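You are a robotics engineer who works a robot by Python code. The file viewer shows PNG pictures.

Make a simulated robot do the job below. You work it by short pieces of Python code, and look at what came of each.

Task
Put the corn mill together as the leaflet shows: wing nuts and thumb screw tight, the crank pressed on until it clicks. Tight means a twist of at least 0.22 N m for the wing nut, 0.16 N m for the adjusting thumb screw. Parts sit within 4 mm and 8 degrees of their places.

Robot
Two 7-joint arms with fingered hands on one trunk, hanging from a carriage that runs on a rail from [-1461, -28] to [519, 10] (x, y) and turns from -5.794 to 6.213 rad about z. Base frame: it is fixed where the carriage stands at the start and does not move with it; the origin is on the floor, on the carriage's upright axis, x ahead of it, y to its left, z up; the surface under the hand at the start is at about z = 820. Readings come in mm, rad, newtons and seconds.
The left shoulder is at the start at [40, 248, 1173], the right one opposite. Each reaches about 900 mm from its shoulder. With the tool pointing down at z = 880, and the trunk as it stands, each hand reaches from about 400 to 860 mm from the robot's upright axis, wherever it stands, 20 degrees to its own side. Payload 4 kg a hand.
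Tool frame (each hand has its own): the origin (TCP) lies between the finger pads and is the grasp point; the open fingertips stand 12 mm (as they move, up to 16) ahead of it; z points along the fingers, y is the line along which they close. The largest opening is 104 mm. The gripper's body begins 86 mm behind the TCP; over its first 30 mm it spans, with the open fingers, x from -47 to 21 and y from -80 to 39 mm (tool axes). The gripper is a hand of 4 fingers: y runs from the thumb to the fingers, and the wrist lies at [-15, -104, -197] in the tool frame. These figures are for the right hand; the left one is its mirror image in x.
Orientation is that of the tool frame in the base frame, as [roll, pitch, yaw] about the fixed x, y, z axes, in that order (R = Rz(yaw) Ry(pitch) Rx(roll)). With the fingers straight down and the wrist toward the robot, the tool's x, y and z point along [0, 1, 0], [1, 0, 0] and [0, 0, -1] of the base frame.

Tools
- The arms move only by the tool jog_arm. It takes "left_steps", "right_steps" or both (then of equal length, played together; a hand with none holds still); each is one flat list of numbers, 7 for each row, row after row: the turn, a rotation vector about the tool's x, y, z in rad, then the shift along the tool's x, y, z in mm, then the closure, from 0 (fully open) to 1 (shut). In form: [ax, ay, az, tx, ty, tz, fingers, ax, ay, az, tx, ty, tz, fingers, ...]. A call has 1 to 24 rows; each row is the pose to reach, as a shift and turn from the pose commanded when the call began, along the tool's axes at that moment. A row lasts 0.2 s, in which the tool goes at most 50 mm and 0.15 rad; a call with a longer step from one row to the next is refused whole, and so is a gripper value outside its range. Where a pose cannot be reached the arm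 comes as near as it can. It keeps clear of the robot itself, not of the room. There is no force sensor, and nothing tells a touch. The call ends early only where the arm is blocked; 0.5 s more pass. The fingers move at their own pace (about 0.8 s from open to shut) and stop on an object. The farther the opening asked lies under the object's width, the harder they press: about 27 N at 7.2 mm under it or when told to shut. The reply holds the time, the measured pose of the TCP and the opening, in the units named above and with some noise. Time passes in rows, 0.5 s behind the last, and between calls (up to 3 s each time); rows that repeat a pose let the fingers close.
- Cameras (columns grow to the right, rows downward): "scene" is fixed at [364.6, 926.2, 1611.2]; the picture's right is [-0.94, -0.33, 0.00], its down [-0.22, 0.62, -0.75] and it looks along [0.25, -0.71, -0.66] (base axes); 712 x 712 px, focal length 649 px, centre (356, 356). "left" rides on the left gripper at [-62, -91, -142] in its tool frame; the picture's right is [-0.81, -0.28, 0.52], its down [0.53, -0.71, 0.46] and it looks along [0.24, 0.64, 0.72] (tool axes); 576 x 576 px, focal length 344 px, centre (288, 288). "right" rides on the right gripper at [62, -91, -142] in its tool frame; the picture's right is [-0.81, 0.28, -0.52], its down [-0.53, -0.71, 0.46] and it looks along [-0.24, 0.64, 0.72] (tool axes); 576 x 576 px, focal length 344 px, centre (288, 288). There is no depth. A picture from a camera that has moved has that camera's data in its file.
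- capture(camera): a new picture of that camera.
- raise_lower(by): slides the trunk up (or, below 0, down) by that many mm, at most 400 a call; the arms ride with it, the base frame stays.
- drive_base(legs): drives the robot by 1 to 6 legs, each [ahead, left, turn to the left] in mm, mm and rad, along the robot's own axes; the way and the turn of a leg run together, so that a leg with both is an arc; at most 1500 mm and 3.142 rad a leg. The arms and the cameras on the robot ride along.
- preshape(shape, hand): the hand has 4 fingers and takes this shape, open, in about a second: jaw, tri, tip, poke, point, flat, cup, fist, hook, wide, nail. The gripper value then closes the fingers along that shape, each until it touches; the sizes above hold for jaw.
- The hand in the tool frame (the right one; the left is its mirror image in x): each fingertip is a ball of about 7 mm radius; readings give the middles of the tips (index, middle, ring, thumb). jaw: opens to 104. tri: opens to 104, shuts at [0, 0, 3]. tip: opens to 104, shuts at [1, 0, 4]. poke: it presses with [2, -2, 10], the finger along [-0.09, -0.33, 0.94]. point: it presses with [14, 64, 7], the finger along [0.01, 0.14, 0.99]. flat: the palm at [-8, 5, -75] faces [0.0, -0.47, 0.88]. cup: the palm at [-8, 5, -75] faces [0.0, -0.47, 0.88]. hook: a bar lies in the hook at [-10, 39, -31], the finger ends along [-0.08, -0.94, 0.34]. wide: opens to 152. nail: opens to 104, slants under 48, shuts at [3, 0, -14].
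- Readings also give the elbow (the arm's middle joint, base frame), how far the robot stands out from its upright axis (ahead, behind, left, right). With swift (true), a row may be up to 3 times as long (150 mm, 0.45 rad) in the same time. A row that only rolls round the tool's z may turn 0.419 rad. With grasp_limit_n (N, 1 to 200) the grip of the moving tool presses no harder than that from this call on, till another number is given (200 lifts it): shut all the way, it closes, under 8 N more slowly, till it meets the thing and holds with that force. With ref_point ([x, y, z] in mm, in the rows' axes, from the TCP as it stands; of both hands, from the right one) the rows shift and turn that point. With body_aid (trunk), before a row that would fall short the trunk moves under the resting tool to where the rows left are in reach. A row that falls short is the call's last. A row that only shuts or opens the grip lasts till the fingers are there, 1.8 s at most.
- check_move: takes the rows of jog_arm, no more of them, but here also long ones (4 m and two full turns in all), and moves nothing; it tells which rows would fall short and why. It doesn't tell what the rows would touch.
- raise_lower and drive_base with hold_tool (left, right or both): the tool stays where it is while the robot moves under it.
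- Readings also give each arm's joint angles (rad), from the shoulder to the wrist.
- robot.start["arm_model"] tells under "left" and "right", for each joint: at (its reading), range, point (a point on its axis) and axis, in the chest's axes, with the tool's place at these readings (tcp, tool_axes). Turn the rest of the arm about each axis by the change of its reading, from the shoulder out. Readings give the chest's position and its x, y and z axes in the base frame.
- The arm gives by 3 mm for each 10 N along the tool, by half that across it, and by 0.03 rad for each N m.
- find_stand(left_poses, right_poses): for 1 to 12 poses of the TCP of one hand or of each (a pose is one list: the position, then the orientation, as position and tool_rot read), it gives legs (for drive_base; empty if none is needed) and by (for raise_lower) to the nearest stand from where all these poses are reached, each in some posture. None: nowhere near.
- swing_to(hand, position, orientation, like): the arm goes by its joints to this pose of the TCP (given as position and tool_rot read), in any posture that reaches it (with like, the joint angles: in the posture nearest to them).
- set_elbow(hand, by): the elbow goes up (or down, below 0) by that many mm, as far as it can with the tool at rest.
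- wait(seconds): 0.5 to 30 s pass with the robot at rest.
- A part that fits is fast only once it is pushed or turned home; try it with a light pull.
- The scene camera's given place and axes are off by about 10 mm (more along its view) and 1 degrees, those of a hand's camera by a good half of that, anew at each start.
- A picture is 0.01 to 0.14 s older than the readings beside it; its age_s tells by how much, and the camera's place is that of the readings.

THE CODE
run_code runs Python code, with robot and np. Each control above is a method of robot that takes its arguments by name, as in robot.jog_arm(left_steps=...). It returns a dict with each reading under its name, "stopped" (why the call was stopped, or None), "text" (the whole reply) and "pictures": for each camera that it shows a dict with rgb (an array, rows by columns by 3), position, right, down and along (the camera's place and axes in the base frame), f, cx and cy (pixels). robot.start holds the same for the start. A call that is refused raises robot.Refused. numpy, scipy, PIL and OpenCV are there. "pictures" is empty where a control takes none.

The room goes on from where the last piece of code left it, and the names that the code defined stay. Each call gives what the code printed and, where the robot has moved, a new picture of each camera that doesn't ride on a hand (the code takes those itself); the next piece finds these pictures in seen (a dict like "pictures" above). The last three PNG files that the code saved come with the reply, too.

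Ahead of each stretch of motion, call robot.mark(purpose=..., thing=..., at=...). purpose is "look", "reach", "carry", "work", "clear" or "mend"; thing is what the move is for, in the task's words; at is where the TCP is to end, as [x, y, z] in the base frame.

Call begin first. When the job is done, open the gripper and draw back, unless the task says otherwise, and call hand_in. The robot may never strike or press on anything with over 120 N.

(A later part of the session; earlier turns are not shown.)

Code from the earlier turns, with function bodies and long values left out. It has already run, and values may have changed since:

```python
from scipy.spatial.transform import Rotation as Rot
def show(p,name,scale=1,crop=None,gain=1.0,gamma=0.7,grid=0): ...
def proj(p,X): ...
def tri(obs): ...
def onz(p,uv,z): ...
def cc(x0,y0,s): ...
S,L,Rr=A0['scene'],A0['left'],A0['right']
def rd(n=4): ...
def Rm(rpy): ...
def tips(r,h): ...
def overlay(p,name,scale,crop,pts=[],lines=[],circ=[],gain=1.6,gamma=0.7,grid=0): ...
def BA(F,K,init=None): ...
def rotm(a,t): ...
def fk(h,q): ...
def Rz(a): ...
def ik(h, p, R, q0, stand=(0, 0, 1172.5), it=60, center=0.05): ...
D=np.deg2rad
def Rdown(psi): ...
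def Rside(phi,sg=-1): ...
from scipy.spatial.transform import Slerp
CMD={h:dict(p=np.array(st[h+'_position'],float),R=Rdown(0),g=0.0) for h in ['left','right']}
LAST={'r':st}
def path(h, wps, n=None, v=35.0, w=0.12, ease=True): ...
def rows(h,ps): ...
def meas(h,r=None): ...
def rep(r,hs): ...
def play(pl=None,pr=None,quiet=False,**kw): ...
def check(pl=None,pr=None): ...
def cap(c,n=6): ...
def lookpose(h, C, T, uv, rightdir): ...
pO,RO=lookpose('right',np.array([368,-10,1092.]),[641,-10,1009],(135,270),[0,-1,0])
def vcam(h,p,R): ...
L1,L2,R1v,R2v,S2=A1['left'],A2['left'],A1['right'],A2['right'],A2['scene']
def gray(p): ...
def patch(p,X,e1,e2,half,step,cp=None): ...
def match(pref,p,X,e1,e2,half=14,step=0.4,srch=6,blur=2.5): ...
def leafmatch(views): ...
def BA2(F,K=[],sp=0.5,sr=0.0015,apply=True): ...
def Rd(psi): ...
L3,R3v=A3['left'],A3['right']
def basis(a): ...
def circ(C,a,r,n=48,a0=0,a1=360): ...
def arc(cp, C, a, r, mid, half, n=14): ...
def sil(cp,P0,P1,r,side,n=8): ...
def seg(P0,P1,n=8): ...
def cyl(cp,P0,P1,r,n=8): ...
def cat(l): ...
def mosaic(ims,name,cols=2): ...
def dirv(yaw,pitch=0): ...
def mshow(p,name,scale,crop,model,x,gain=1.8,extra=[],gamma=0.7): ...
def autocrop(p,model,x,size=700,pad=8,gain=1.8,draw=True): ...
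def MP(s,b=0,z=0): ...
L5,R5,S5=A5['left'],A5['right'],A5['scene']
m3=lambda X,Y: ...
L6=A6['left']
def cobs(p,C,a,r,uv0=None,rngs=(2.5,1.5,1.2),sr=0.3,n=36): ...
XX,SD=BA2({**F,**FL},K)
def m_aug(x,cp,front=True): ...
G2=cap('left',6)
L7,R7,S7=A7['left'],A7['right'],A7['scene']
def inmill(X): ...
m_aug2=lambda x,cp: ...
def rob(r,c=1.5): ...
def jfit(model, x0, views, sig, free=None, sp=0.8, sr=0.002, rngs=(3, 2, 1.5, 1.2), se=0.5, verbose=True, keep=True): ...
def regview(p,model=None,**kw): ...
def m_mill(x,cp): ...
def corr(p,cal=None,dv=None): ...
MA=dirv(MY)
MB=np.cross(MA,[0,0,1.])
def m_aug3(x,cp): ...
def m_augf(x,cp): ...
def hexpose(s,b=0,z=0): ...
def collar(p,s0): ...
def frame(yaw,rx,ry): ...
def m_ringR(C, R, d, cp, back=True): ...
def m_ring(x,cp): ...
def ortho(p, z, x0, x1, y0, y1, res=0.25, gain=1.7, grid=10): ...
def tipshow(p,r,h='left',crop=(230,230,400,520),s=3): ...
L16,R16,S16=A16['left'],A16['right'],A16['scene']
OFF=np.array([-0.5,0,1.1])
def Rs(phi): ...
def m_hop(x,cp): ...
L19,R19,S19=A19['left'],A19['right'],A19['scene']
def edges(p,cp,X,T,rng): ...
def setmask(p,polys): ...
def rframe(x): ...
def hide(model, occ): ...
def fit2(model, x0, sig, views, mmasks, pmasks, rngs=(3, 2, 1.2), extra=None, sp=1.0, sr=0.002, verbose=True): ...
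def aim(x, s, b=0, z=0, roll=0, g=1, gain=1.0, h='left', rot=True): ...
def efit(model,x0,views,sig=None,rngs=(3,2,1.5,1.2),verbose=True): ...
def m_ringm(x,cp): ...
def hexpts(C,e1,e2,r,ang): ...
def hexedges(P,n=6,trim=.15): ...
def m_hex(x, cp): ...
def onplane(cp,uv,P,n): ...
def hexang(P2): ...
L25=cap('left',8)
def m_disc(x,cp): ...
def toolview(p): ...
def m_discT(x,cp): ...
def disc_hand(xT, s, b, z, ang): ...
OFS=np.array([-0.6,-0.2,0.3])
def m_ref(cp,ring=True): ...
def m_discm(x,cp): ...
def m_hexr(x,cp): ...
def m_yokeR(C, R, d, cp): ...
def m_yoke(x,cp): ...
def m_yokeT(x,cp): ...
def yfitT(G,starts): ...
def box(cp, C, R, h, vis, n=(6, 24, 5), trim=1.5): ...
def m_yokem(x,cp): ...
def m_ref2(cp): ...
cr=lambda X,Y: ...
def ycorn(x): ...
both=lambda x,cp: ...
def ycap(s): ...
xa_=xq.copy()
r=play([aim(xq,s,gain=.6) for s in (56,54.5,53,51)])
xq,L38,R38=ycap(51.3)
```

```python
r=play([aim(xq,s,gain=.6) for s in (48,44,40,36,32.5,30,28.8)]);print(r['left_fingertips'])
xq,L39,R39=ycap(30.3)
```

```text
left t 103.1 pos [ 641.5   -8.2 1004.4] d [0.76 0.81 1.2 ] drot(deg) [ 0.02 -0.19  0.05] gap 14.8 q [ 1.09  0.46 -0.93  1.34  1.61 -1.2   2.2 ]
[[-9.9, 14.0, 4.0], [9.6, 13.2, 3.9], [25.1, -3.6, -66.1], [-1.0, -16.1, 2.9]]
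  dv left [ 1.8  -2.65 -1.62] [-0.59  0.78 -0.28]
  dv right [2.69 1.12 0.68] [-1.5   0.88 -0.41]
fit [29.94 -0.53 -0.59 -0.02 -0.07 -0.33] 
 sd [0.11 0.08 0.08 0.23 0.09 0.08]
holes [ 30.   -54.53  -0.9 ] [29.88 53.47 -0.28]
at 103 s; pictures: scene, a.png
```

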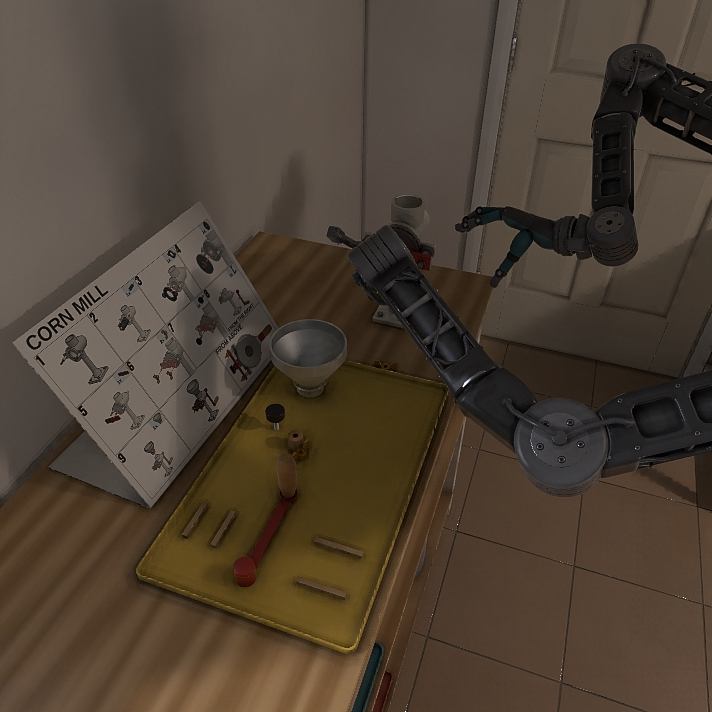

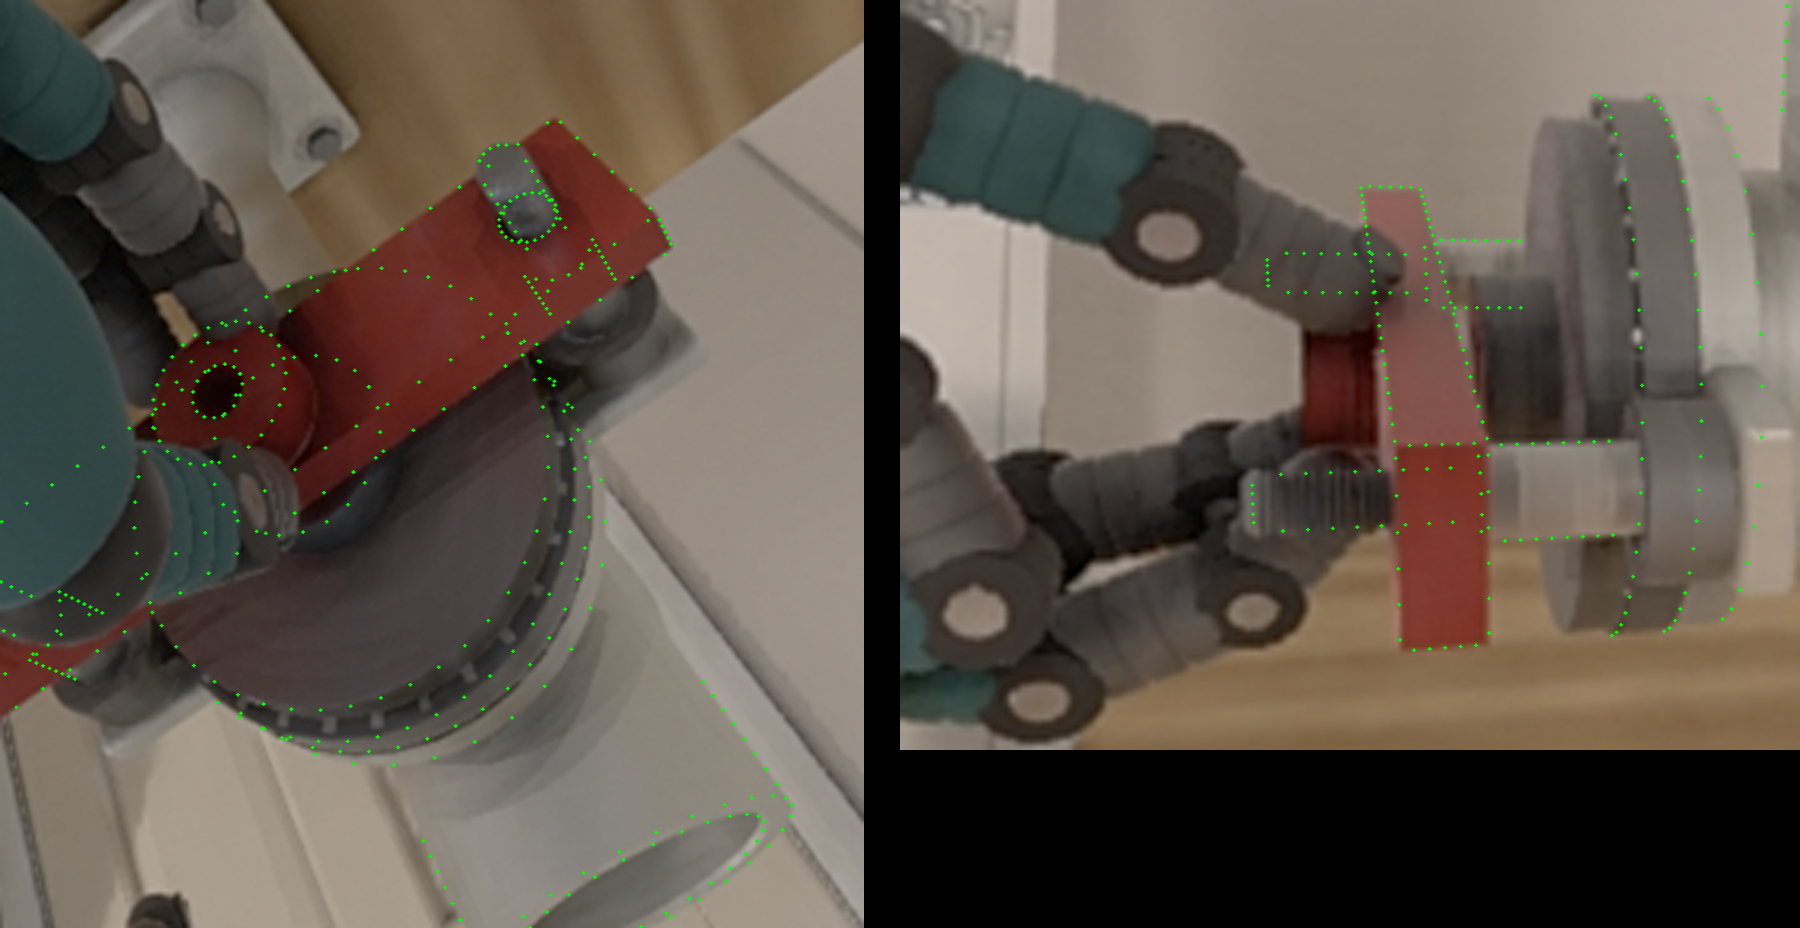

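```python
def around(p,X,rad=32,size=450,gain=1.9,model=None,x=None,extra=[]):
    cp=corr(p);u=proj(cp,X);z=(np.array(X)-cp['position'])@cp['along'];h=int(rad*p['f']/z);H=p['rgb'].shape[0]
    x0,y0=int(np.clip(u[0]-h,0,H-2*h)),int(np.clip(u[1]-h,0,H-2*h))
    return mshow(p,None,size/(2*h),(x0,y0,x0+2*h,y0+2*h),model,x,gain,extra=extra)
W1,W2=XX['wn1'],XX['wn2']
mosaic([around(p,W1) for p in (L6,G2,L25,L1,L7,S16)]+[around(p,W2) for p in (L7,L19,R3v,Rr,L5,S16)],'a.png',3)
```

```text
at 103 s; pictures: a.png
```

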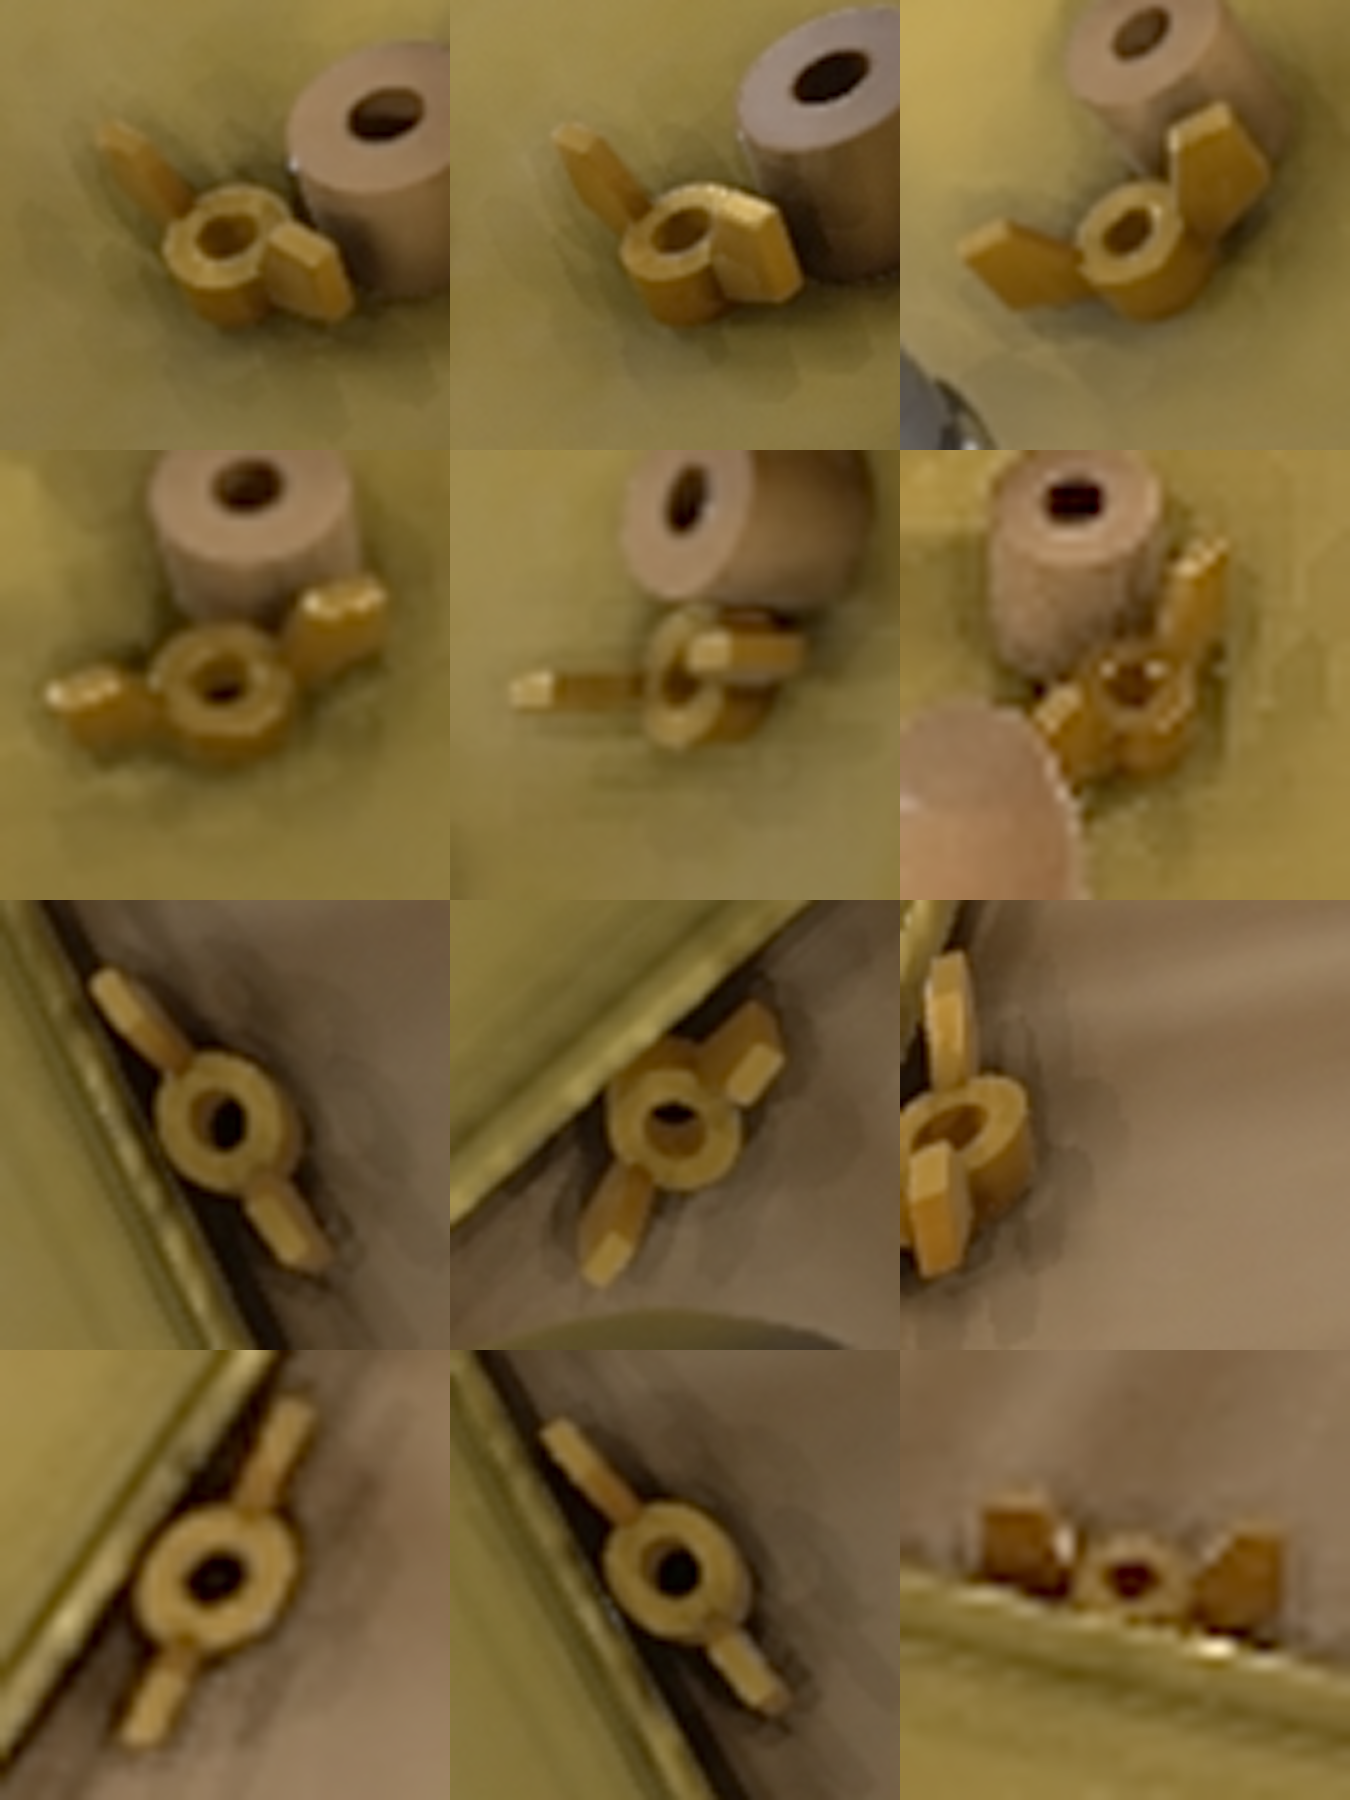

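```python
def m_nutR(C,R,d,cp,side=True):
    # C: centre of the hub's top; R columns: along the wings, across, axis
    rh,rb,hh,r1,r2,ht,hl,tw=d;u,v,n=R.T;out=[circ(C,n,rh,28),circ(C,n,rb,16)]
    for s in (-1,1):
        for t in (-1,1):
            P=C+t*tw*v
            out+=[seg(P+s*u*(r1+.7)+n*ht,P+s*u*(r2-.7)+n*ht,5),seg(P+s*u*r2+n*(ht-1.5),P+s*u*r2+n*(hl+1.5),5),seg(P+s*u*(r1-1)+n*(ht-1.3),P+s*u*10+n*2,4)]
        out+=[seg(C+s*u*r2+n*ht-v*tw*.6,C+s*u*r2+n*ht+v*tw*.6,3)]
    if side: out+=[arc(cp,C-n*hh,n,rh,0,40,6)]
    return out
def m_nut(x,cp): return m_nutR(x[:3],Rz(D(x[3])),x[4:],cp)
def cpt(p,X,i,j,u,rad=32,size=450):
    cp=corr(p);uv=proj(cp,X);z=(np.array(X)-cp['position'])@cp['along'];h=int(rad*p['f']/z);H=p['rgb'].shape[0]
    x0,y0=int(np.clip(uv[0]-h,0,H-2*h)),int(np.clip(uv[1]-h,0,H-2*h))
    return (cp,np.array([x0+(u[0]-450*j)*2*h/size,y0+(u[1]-450*i)*2*h/size]))
regview(L7);
a1=tri([cpt(L6,W1,0,0,(118,138)),cpt(G2,W1,0,1,(574,138)),cpt(L25,W1,0,2,(983,241)),cpt(L1,W1,1,0,(85,690))]);a2=tri([cpt(L6,W1,0,0,(298,247)),cpt(G2,W1,0,1,(742,210)),cpt(L25,W1,0,2,(1200,123)),cpt(L1,W1,1,0,(343,600))])
print(a1,a2)
b1=tri([cpt(L7,W2,2,0,(118,997)),cpt(L19,W2,2,1,(752,1075)),cpt(Rr,W2,3,0,(290,1422))]);b2=tri([cpt(L7,W2,2,0,(289,1240)),cpt(L19,W2,2,1,(608,1258)),cpt(Rr,W2,3,0,(148,1720))]);print(b1,b2)
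ang=lambda a,b:np.rad2deg(np.arctan2(*(a[0]-b[0])[1::-1]))
for p in (L6,G2,L25,L1,L7,L19,L5,Rr,R3v): p.pop('mask',None)
xn1=jfit(m_nut,np.r_[W1,ang(a1,a2),10,4.3,11,16,24,10,-3,2],[L6,G2,L25,L1],[1.5]*3+[3]+[.5,.3,2,2,1,2,3,.3],rngs=(3,2,1.2))
xn2=jfit(m_nut,np.r_[W2+[0,0,1],ang(b1,b2),xn1[4:]],[L7,L5,L19,Rr,R3v],[1.5]*3+[3]+[.2]*8,rngs=(3,2,1.2))
mosaic([around(p,W1,model=m_nut,x=xn1) for p in (L6,G2,L25)]+[around(p,W2,model=m_nut,x=xn2) for p in (L7,L19,R3v)],'a.png',3)
```

```text
dv left [ 2.09 -1.31 -3.75] [ 1.74  1.32 -1.06]
(array([679.89, 333.56, 846.37]), [array([ 0.6, -0.8]), array([-0.4,  0.1]), array([0.1, 0.1]), array([0.2, 0.3])]) (array([672.7 , 300.27, 846.49]), [array([ 0.6, -1.5]), array([-0.3,  0.4]), array([-0.1,  0.8]), array([0.7, 0. ])])
(array([634.91,  75.41, 845.57]), [array([-0.7,  0.6]), array([ 1. , -0.2]), array([0.1, 0.4])]) (array([600.1 ,  68.9 , 841.91]), [array([0.1, 0.6]), array([-0.9, -0.1]), array([ 0.9, -0.5])])
  dv left [ 0.15  0.04 -0.32] [ 0.06  0.05 -0.17]
  dv left [ 0.69 -0.64  0.03] [-0.08  0.16 -0.22]
  dv left [-0.72 -0.11  0.27] [-0.33  0.35 -0.03]
  dv left [ 0.48  0.43 -0.68] [ 0.05 -0.35 -0.12]
fit [677.07 317.09 834.32  77.54   8.78   3.97  10.57  12.94  21.23  11.77
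  -3.02   1.9 ] 
 sd [0.68 0.55 0.86 0.16 0.06 0.06 0.18 0.14 0.1  0.11 3.   0.04]
  dv left [-0.73  1.77  0.2 ] [ 0.78  0.22 -0.64]
  dv left [0.93 0.15 0.46] [-0.2  -0.01  0.55]
  dv left [-0.77  0.2  -0.26] [ 0.12  0.45 -0.47]
  dv right [ 1.53 -0.57 -0.49] [-0.07 -0.22  0.18]
  dv right [ 0.16  0.58 -0.81] [0.16 0.11 0.08]
fit [617.97  72.59 831.17  11.12   8.72   3.93  10.53  13.18  20.93  11.77
  -3.02   2.19] 
 sd [0.49 0.47 0.88 0.12 0.04 0.05 0.17 0.14 0.08 0.13 0.2  0.03]
at 103 s; pictures: a.png
```

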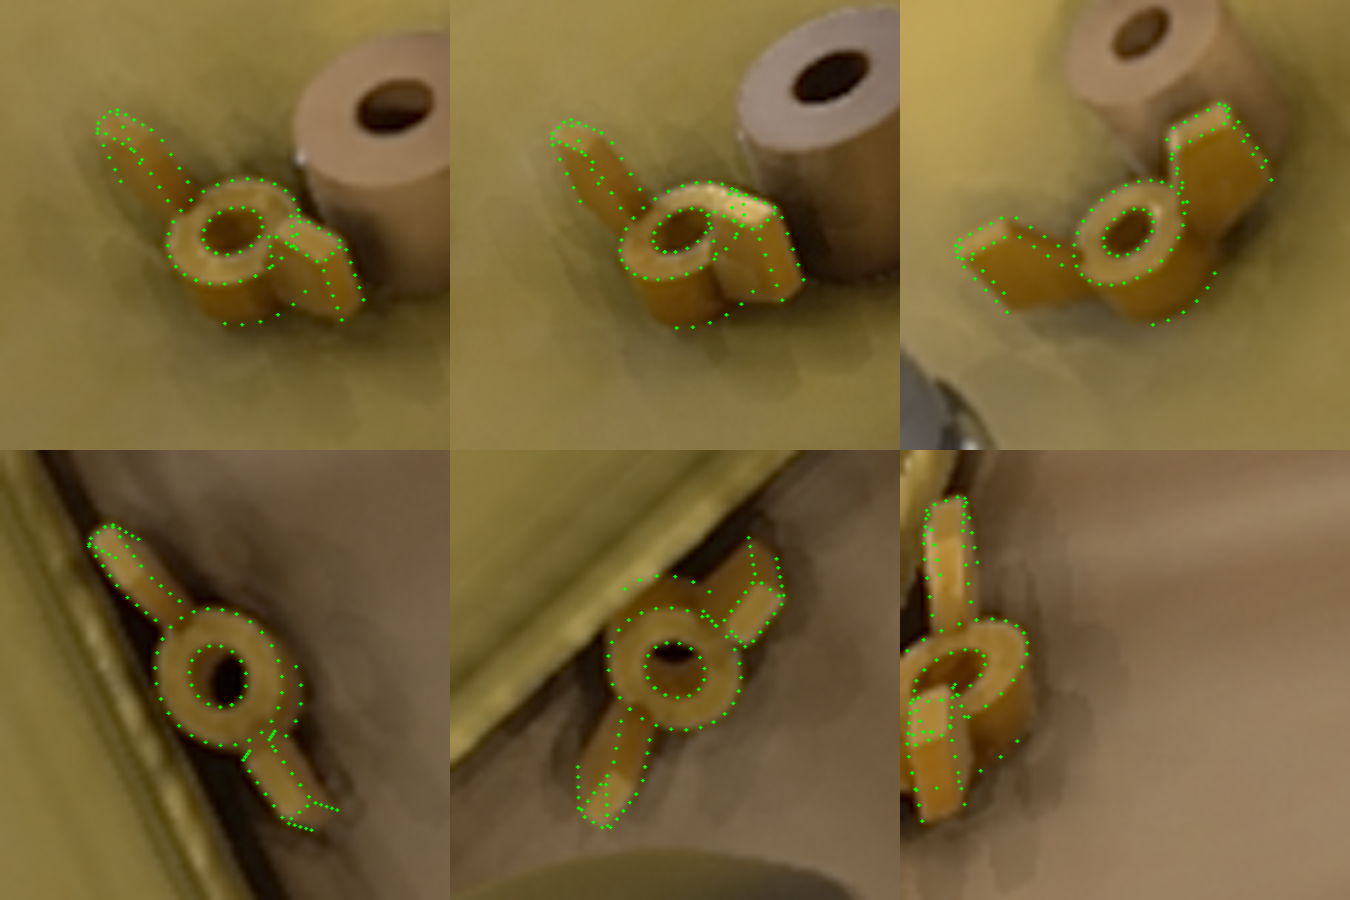

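```python
print(LAST['r']['chest position'],LAST['r']['left_joint angles'])
def rollrange(P,stand,q0,yawoff=0):
    out=[]
    for d in (5,-5):
        q=np.array(q0);phi=90
        while abs(phi-90)<200:
            q2,e,mg,el=ik('left',P,Rs(phi+d),q,stand,it=30)
            if e>1 or np.abs(q2-q).max()>0.6 and phi!=90: break
            q=q2;phi+=d
        out.append((phi,np.round(q,2).tolist()))
    return out
q0=LAST['r']['left_joint angles']
for stand in [(0,0,1175),(60,0,1175),(60,0,1250)]:
    for b in (54,0,-54): print(stand,b,rollrange(MP(75,b),stand,q0))
```

```text
[-0.3, 0.7, 1172.3] [1.087, 0.457, -0.932, 1.34, 1.611, -1.203, 2.197]
(0, 0, 1175) 54 [(110, [1.38, 0.07, -0.91, 0.29, 1.87, -1.63, 1.94]), (-65, [1.04, -0.07, 0.16, 0.23, 2.05, -1.45, -1.49])]
(0, 0, 1175) 0 [(140, [1.33, 0.12, -1.0, 0.38, 2.13, -1.84, 2.4]), (-90, [0.91, -0.06, 0.03, 0.46, 2.16, -1.65, -1.77])]
(0, 0, 1175) -54 [(175, [1.19, 0.22, -1.03, 0.6, 2.49, -1.9, 2.98]), (-110, [0.76, 0.01, -0.15, 0.76, 2.28, -1.71, -1.96])]
(60, 0, 1175) 54 [(145, [1.33, 0.1, -0.99, 0.33, 2.15, -1.88, 2.45]), (-95, [0.94, -0.05, 0.02, 0.41, 2.15, -1.71, -1.85])]
(60, 0, 1175) 0 [(170, [1.18, 0.29, -1.07, 0.73, 2.5, -1.83, 2.93]), (-110, [0.73, 0.01, -0.16, 0.82, 2.29, -1.7, -1.95])]
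(60, 0, 1175) -54 [(170, [1.12, 0.51, -1.17, 1.15, 2.61, -1.62, 2.98]), (-110, [0.83, 0.5, -1.07, 1.18, 0.03, 1.39, 0.82])]
(60, 0, 1250) 54 [(135, [1.22, 0.12, -0.98, 0.38, 2.04, -1.76, 2.23]), (-75, [0.87, -0.07, 0.11, 0.31, 2.1, -1.61, -1.71])]
(60, 0, 1250) 0 [(170, [1.13, 0.14, -0.99, 0.43, 2.32, -1.93, 2.75]), (-110, [0.94, -0.04, -0.07, 0.21, 2.12, -1.94, -2.26])]
(60, 0, 1250) -54 [(180, [1.0, 0.39, -1.12, 0.92, 2.57, -1.74, 2.98]), (-110, [0.54, 0.05, -0.21, 0.92, 2.31, -1.72, -2.05])]
at 103 s; pictures: none, as the robot has not moved
```

```python
qr=LAST['r']['right_joint angles']
for stand in [(0,0,1175),(0,-0.25,1175),(20,-0.3,1175),(30,-0.25,1200)]:
    print(stand,[rollrange(MP(75,b),stand,q0)[i][0] for b in (54,0,-54) for i in (0,1)])
    for nm,p,R in [('wn1',[677,317,842],Rd(77.5)),('wn1 up',[677,317,930],Rd(70)),('wn1b',[677,317,842],Rd(-102.5)),('wn2',[618,73,841],Rd(11)),('ts',[738,277,862],Rd(0))]:
        q,e,mg,el=ik('left',p,R,[1.0,0.8,-1.0,1.6,0.6,-1.4,1.0],stand);print('  ',nm,round(e,1),round(mg,2),q)
    q,e,mg,el=ik('right',pO,RO,qr,stand);print('   right',round(e,1),q)
```

```text
(0, 0, 1175) [110, -65, 140, -90, 175, -110]
   wn1 0.0 0.27 [ 1.12  0.45 -1.12  1.05  0.48 -1.74  1.81]
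   wn1 up 0.0 0.22 [ 1.29  0.57 -1.23  1.22  0.65 -1.79  1.72]
   wn1b 34.9 0.32 [ 1.28  0.4  -1.02  0.35  1.67 -1.66 -1.89]
   wn2 0.0 0.58 [ 1.04  0.43 -1.24  1.56  0.48 -1.43  1.25]
   ts 0.0 0.98 [ 1.09  0.59 -1.03  1.12  0.82 -1.03  0.48]
   right 0.0 [ 2.09  0.39 -2.31  2.34 -2.67  1.66 -0.28]
(0, -0.25, 1175) [145, -95, 170, -110, 170, -110]
   wn1 0.0 0.22 [ 1.02  0.91 -1.12  1.4   0.66 -1.79  1.98]
   wn1 up 0.0 0.17 [ 1.22  1.02 -1.22  1.54  0.77 -1.83  1.86]
   wn1b 0.0 0.4 [ 1.1   0.85 -0.99  0.71  1.85 -1.6  -1.78]
   wn2 0.0 0.52 [ 0.94  0.79 -1.16  1.82  0.5  -1.48  1.39]
   ts 0.0 0.99 [ 0.9   1.04 -0.94  1.44  0.87 -1.02  0.66]
   right 0.0 [ 2.03  0.17 -2.19  2.15 -2.7   1.51 -0.36]
(20, -0.3, 1175) [165, -110, 170, -110, 170, -110]
   wn1 0.0 0.2 [ 0.96  1.05 -1.12  1.55  0.72 -1.8   2.06]
   wn1 up 0.0 0.15 [ 1.17  1.15 -1.19  1.68  0.81 -1.85  1.92]
   wn1b 0.0 0.47 [ 0.95  1.04 -0.93  0.96  1.92 -1.54 -1.7 ]
   wn2 0.0 0.49 [ 0.89  0.88 -1.15  1.94  0.5  -1.52  1.46]
   ts 0.0 0.93 [ 0.81  1.19 -0.91  1.58  0.88 -1.    0.75]
   right 0.0 [ 2.05  0.12 -2.18  2.18 -2.69  1.51 -0.34]
(30, -0.25, 1200) [160, -110, 175, -110, 175, -110]
   wn1 0.0 0.22 [ 0.93  0.96 -1.11  1.51  0.66 -1.79  2.05]
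   wn1 up 0.0 0.18 [ 1.13  1.08 -1.2   1.66  0.77 -1.83  1.94]
   wn1b 0.0 0.49 [ 0.96  0.96 -0.96  0.92  1.89 -1.52 -1.72]
   wn2 0.0 0.51 [ 0.86  0.8  -1.17  1.89  0.44 -1.49  1.45]
   ts 0.0 0.96 [ 0.81  1.1  -0.94  1.55  0.83 -0.98  0.75]
   right 0.0 [ 2.04  0.1  -2.26  2.22 -2.7   1.57 -0.24]
at 103 s; pictures: none, as the robot has not moved
```

```python
robot.mark(purpose='clear',thing='bridge (red bar)',at=MP(125,-15,0).tolist())
c=CMD['left'];p0=c['p']+MA*1.2;R0=c['R']
Rw=Rd(xn2[3]);Rm2=Slerp([0,1],Rot.from_matrix([R0,Rw]))
r=play([(p0,R0,.8),(p0,R0,.66),(p0,R0,.6),(p0+MA*8,R0,.6),(p0+MA*30,R0,.55),(p0+MA*58-MB*5,Rm2(.05).as_matrix(),.45),(p0+MA*75-MB*12,Rm2(.11).as_matrix(),.35)])
robot.mark(purpose='reach',thing='wing nut',at=[618,72.6,842])
r=robot.drive_base(legs=[[0,0,-0.25]],hold_tool='both');LAST['r']=r;print(r['text'])
rep(r,['left','right'])
```

```text
left t 105.9 pos [ 626.9   68.1 1006.1] d [-0.46  1.14  2.9 ] drot(deg) [-0.18 -0.11 -0.02] gap 65.2 q [ 1.1   0.59 -0.91  1.4   1.62 -1.34  2.02]
time: 108.7
left_position: [626.9, 70.2, 1005.9]
left_tool_rot: [-1.809, 0.22, 3.049]
left_finger_gap: 65.2
left_shape: tri
left_fingertips: [[-9.2, 41.2, 4.2], [9.0, 40.8, 3.7], [24.7, -7.3, -56.5], [0.0, -42.1, 2.9]]
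left_joint angles: [0.908, 1.023, -0.773, 1.682, 1.705, -1.237, 2.11]
left_elbow: [318.3, 450.3, 1074.8]
right_position: [506.9, -81.7, 1004.3]
right_tool_rot: [2.534, -0.504, 1.239]
right_finger_gap: 103.8
right_shape: jaw
right_fingertips: [[5.8, 57.5, 3.1], [-11.1, 59.4, 4.0], [-28.2, 59.2, -0.1], [0.1, -59.0, 1.9]]
right_joint angles: [1.772, 0.318, -1.993, 2.154, -2.861, 1.604, -0.614]
right_elbow: [261.3, -399.3, 1223.7]
trunk travel left (down, up): [-375.0, 388.0]
robot x, y, heading: [-0.9, -0.2, -0.247]
stands out: [617.0, 94.0, 594.0, 396.0]
chest position: [-0.3, -0.4, 1172.8]
chest axes: [[0.9697, -0.2443, 0.0], [0.2443, 0.9697, 0.0], [0.0, 0.0, 1.0]]
left t 108.7 pos [ 626.9   70.2 1005.9] d [-0.46  3.24  2.7 ] drot(deg) [-0.03 -0.24  0.13] gap 65.2 q [ 0.91  1.02 -0.77  1.68  1.71 -1.24  2.11]
right t 108.7 pos [ 506.9  -81.7 1004.3] d [-0.18  2.14 -0.94] drot(deg) [-0.01  0.07  0.1 ] gap 103.8 q [ 1.77  0.32 -1.99  2.15 -2.86  1.6  -0.61]
at 109 s; pictures: scene
```

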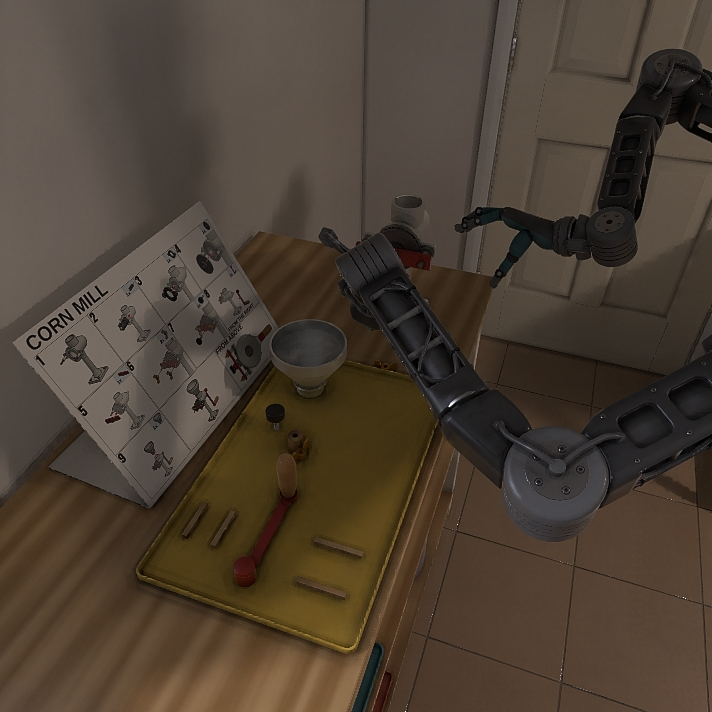

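```python
import inspect
Sx=cap('scene',4); Lx=cap('left',4); Rx_=cap('right',4)
show(Sx,'s.png',2); show(Lx,'l.png',2); show(Rx_,'r.png',2)
print(CMD)
```

```text
{'left': {'p': array([ 627.36,   66.96, 1003.2 ]), 'R': array([[-0.97,  0.23, -0.04],
       [ 0.09,  0.22, -0.97],
       [-0.21, -0.95, -0.23]]), 'g': 0.35}, 'right': {'p': array([ 507.08,  -83.84, 1005.24]), 'R': array([[ 0.29,  0.68,  0.67],
       [ 0.83, -0.53,  0.19],
       [ 0.48,  0.5 , -0.72]]), 'g': 0.0}}
at 109 s; pictures: s.png, l.png, r.png
```

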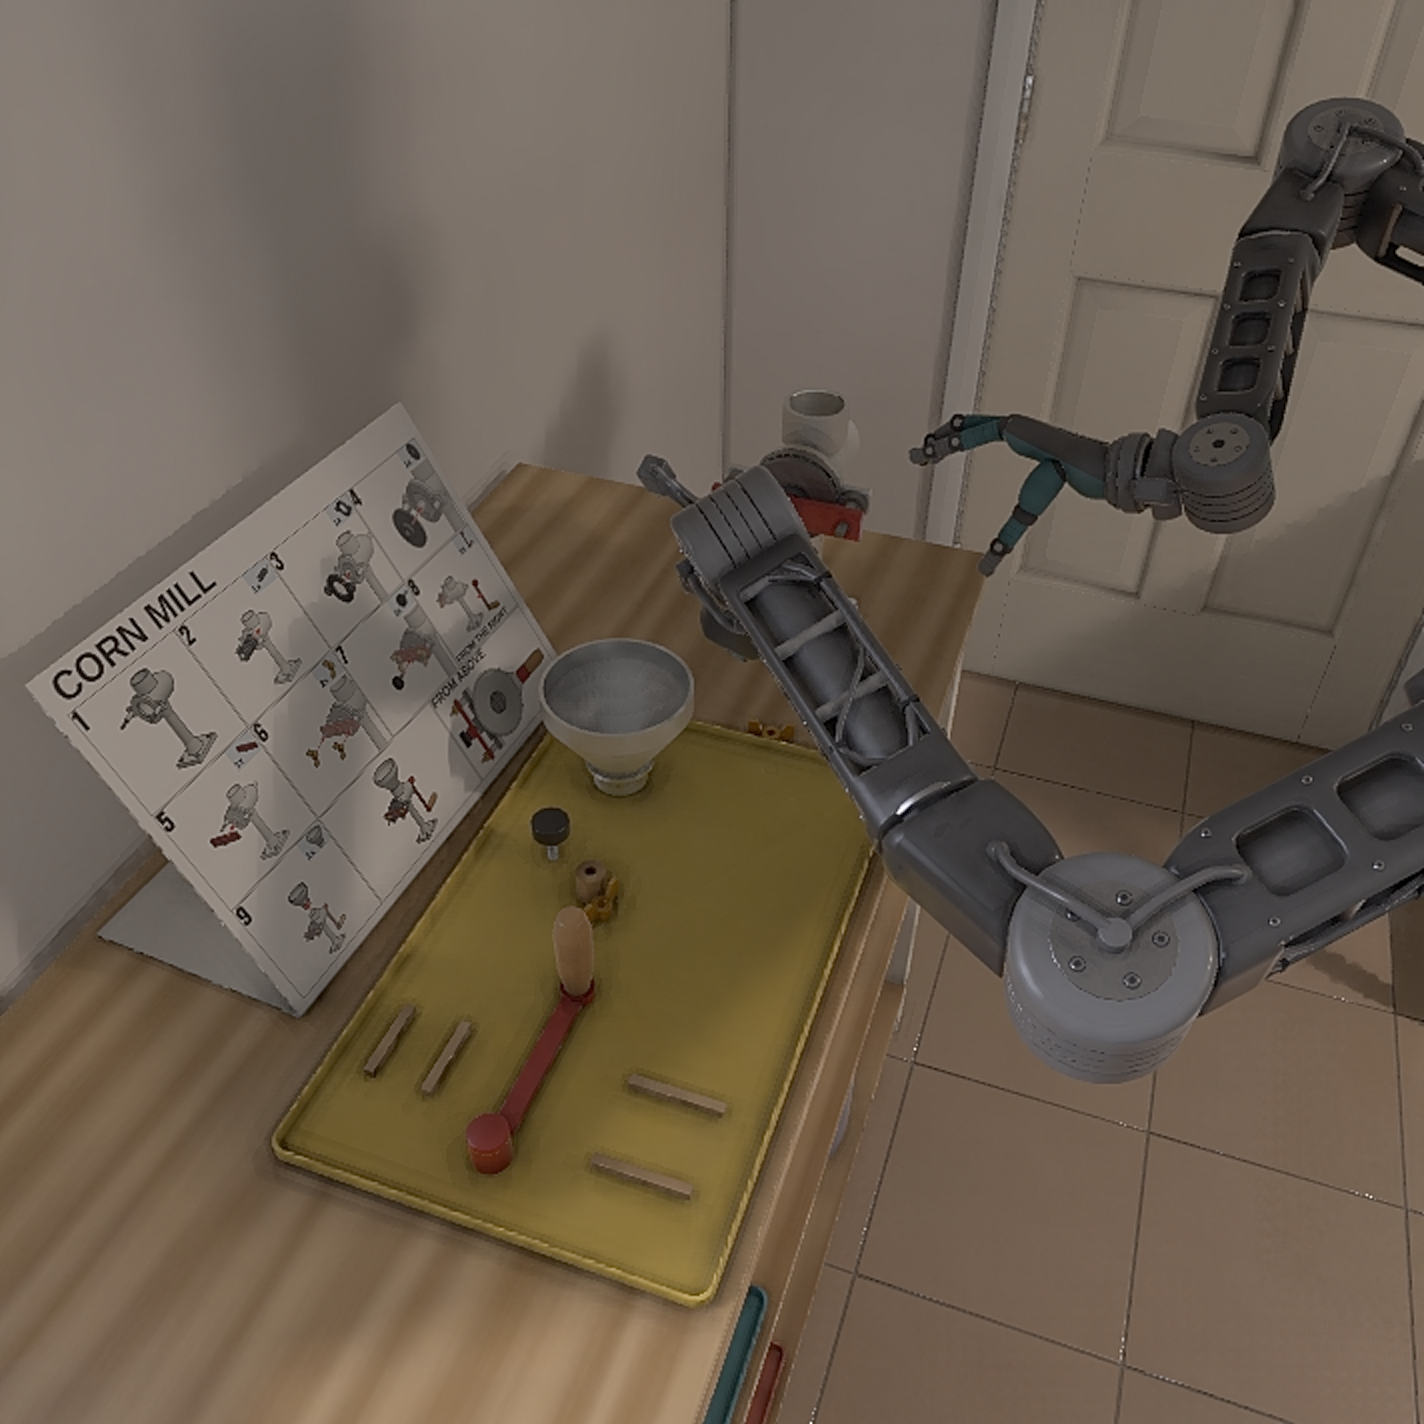

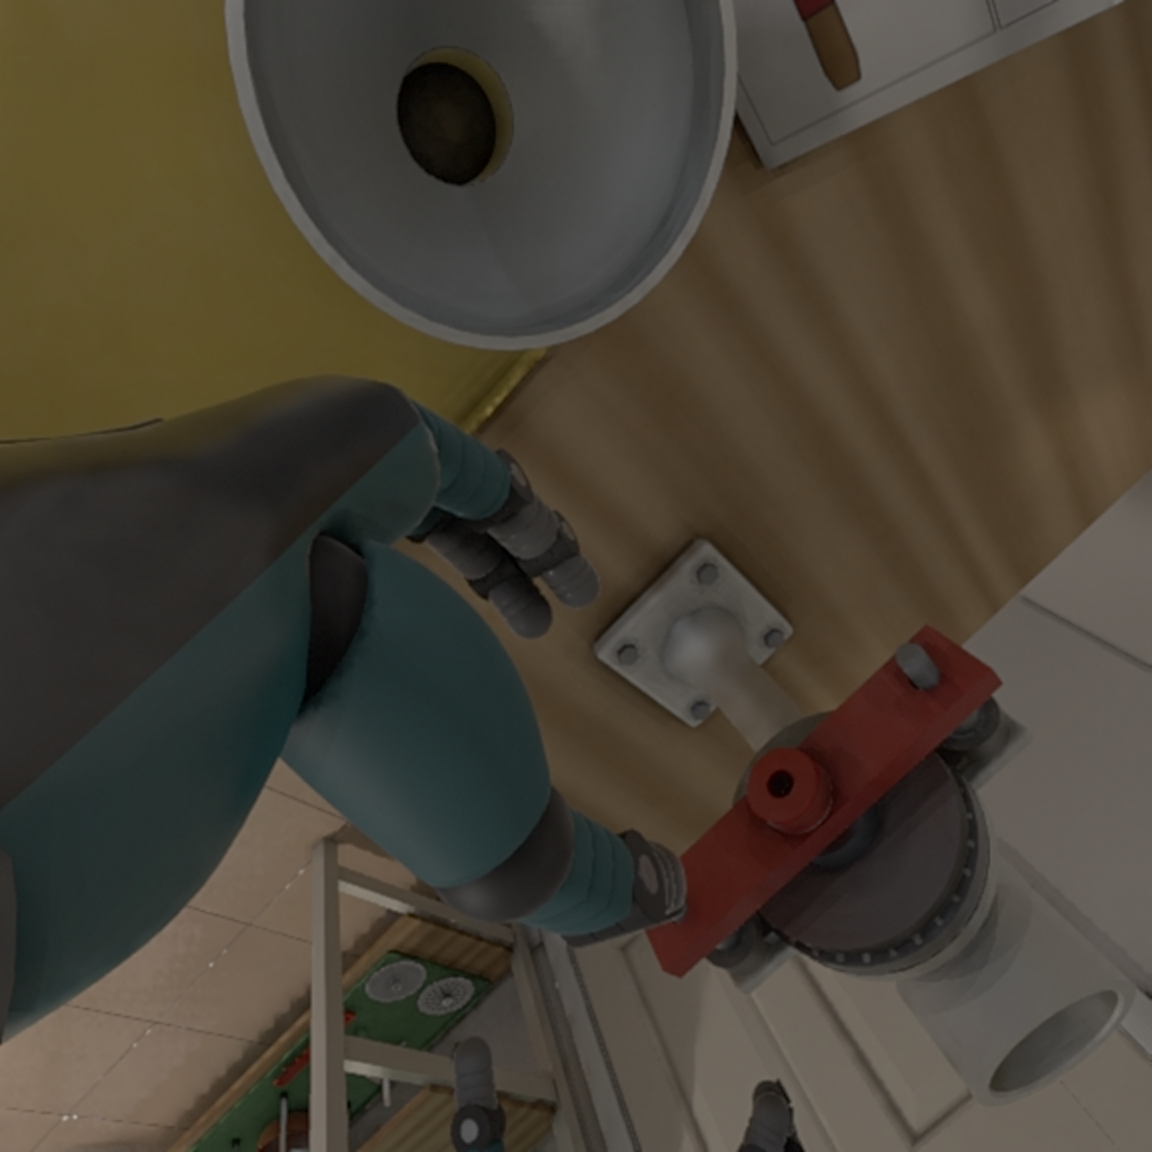

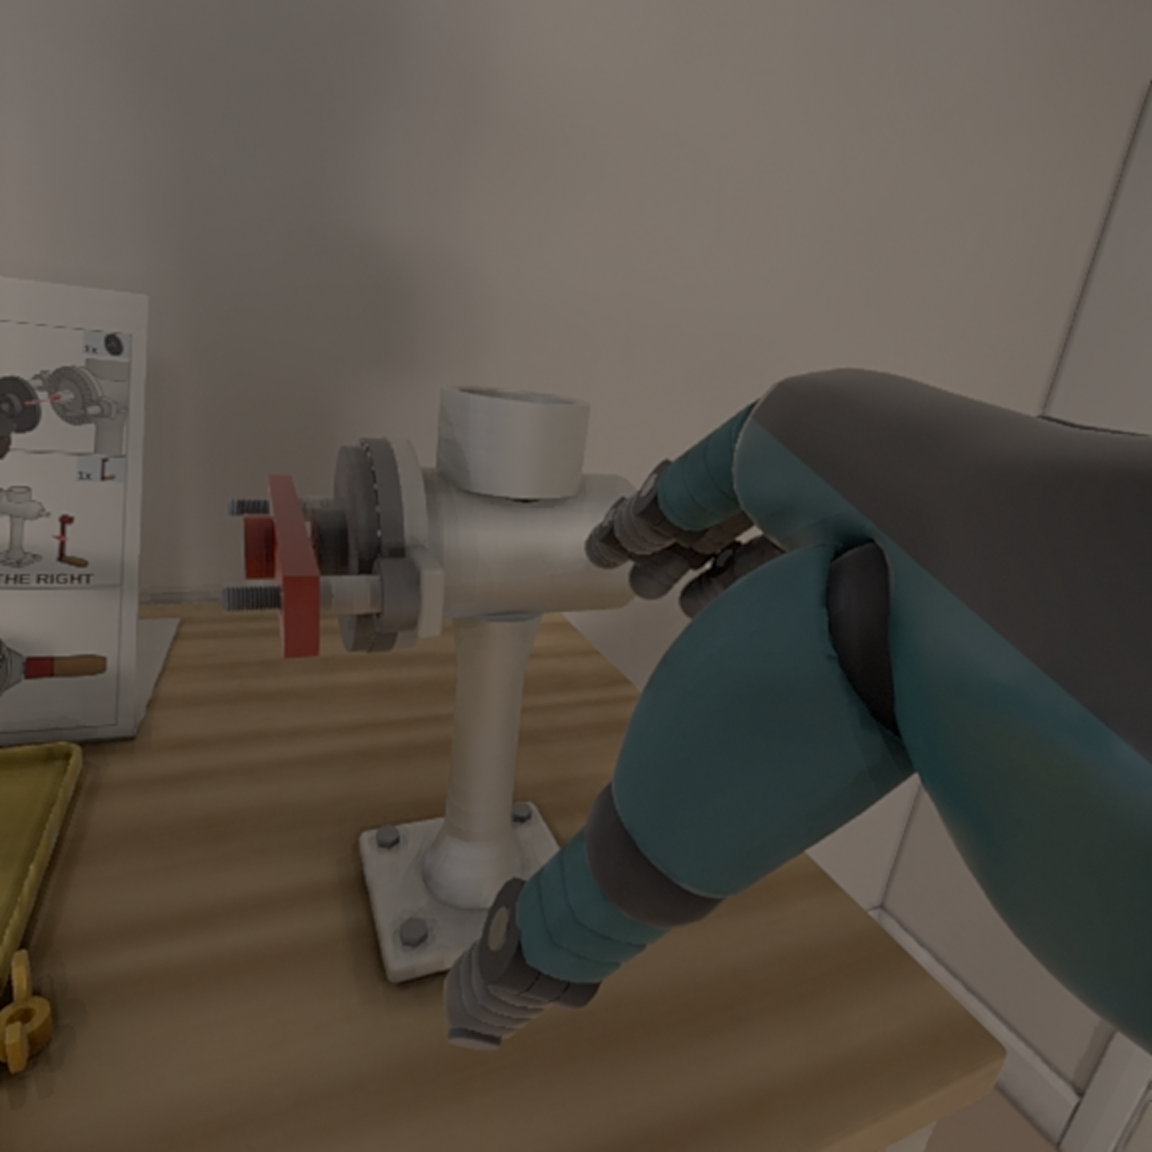

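```python
print(LAST['r']['text'])
print(xn1,xn2,OFF,OFS)
ims=[around(Rx_,MP(30,0,0),60,640,model=lambda x,cp:m_ref2(cp),x=0),around(Lx,MP(30,0,0),70,640,model=lambda x,cp:m_ref2(cp),x=0),around(Sx,xn2[:3],35,640,model=m_nut,x=xn2),around(Rx_,xn2[:3],35,640,model=m_nut,x=xn2)]
mosaic(ims,'m.png',2)
```

```text
time: 108.7
left_position: [626.9, 70.2, 1005.9]
left_tool_rot: [-1.809, 0.22, 3.049]
left_finger_gap: 65.2
left_shape: tri
left_fingertips: [[-9.2, 41.2, 4.2], [9.0, 40.8, 3.7], [24.7, -7.3, -56.5], [0.0, -42.1, 2.9]]
left_joint angles: [0.908, 1.023, -0.773, 1.682, 1.705, -1.237, 2.11]
left_elbow: [318.3, 450.3, 1074.8]
right_position: [506.9, -81.7, 1004.3]
right_tool_rot: [2.534, -0.504, 1.239]
right_finger_gap: 103.8
right_shape: jaw
right_fingertips: [[5.8, 57.5, 3.1], [-11.1, 59.4, 4.0], [-28.2, 59.2, -0.1], [0.1, -59.0, 1.9]]
right_joint angles: [1.772, 0.318, -1.993, 2.154, -2.861, 1.604, -0.614]
right_elbow: [261.3, -399.3, 1223.7]
trunk travel left (down, up): [-375.0, 388.0]
robot x, y, heading: [-0.9, -0.2, -0.247]
stands out: [617.0, 94.0, 594.0, 396.0]
chest position: [-0.3, -0.4, 1172.8]
chest axes: [[0.9697, -0.2443, 0.0], [0.2443, 0.9697, 0.0], [0.0, 0.0, 1.0]]
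[677.07 317.09 834.32  77.54   8.78   3.97  10.57  12.94  21.23  11.77
  -3.02   1.9 ] [617.97  72.59 831.17  11.12   8.72   3.93  10.53  13.18  20.93  11.77
  -3.02   2.19] [-0.5  0.   1.1] [-0.6 -0.2  0.3]
at 109 s; pictures: m.png
```

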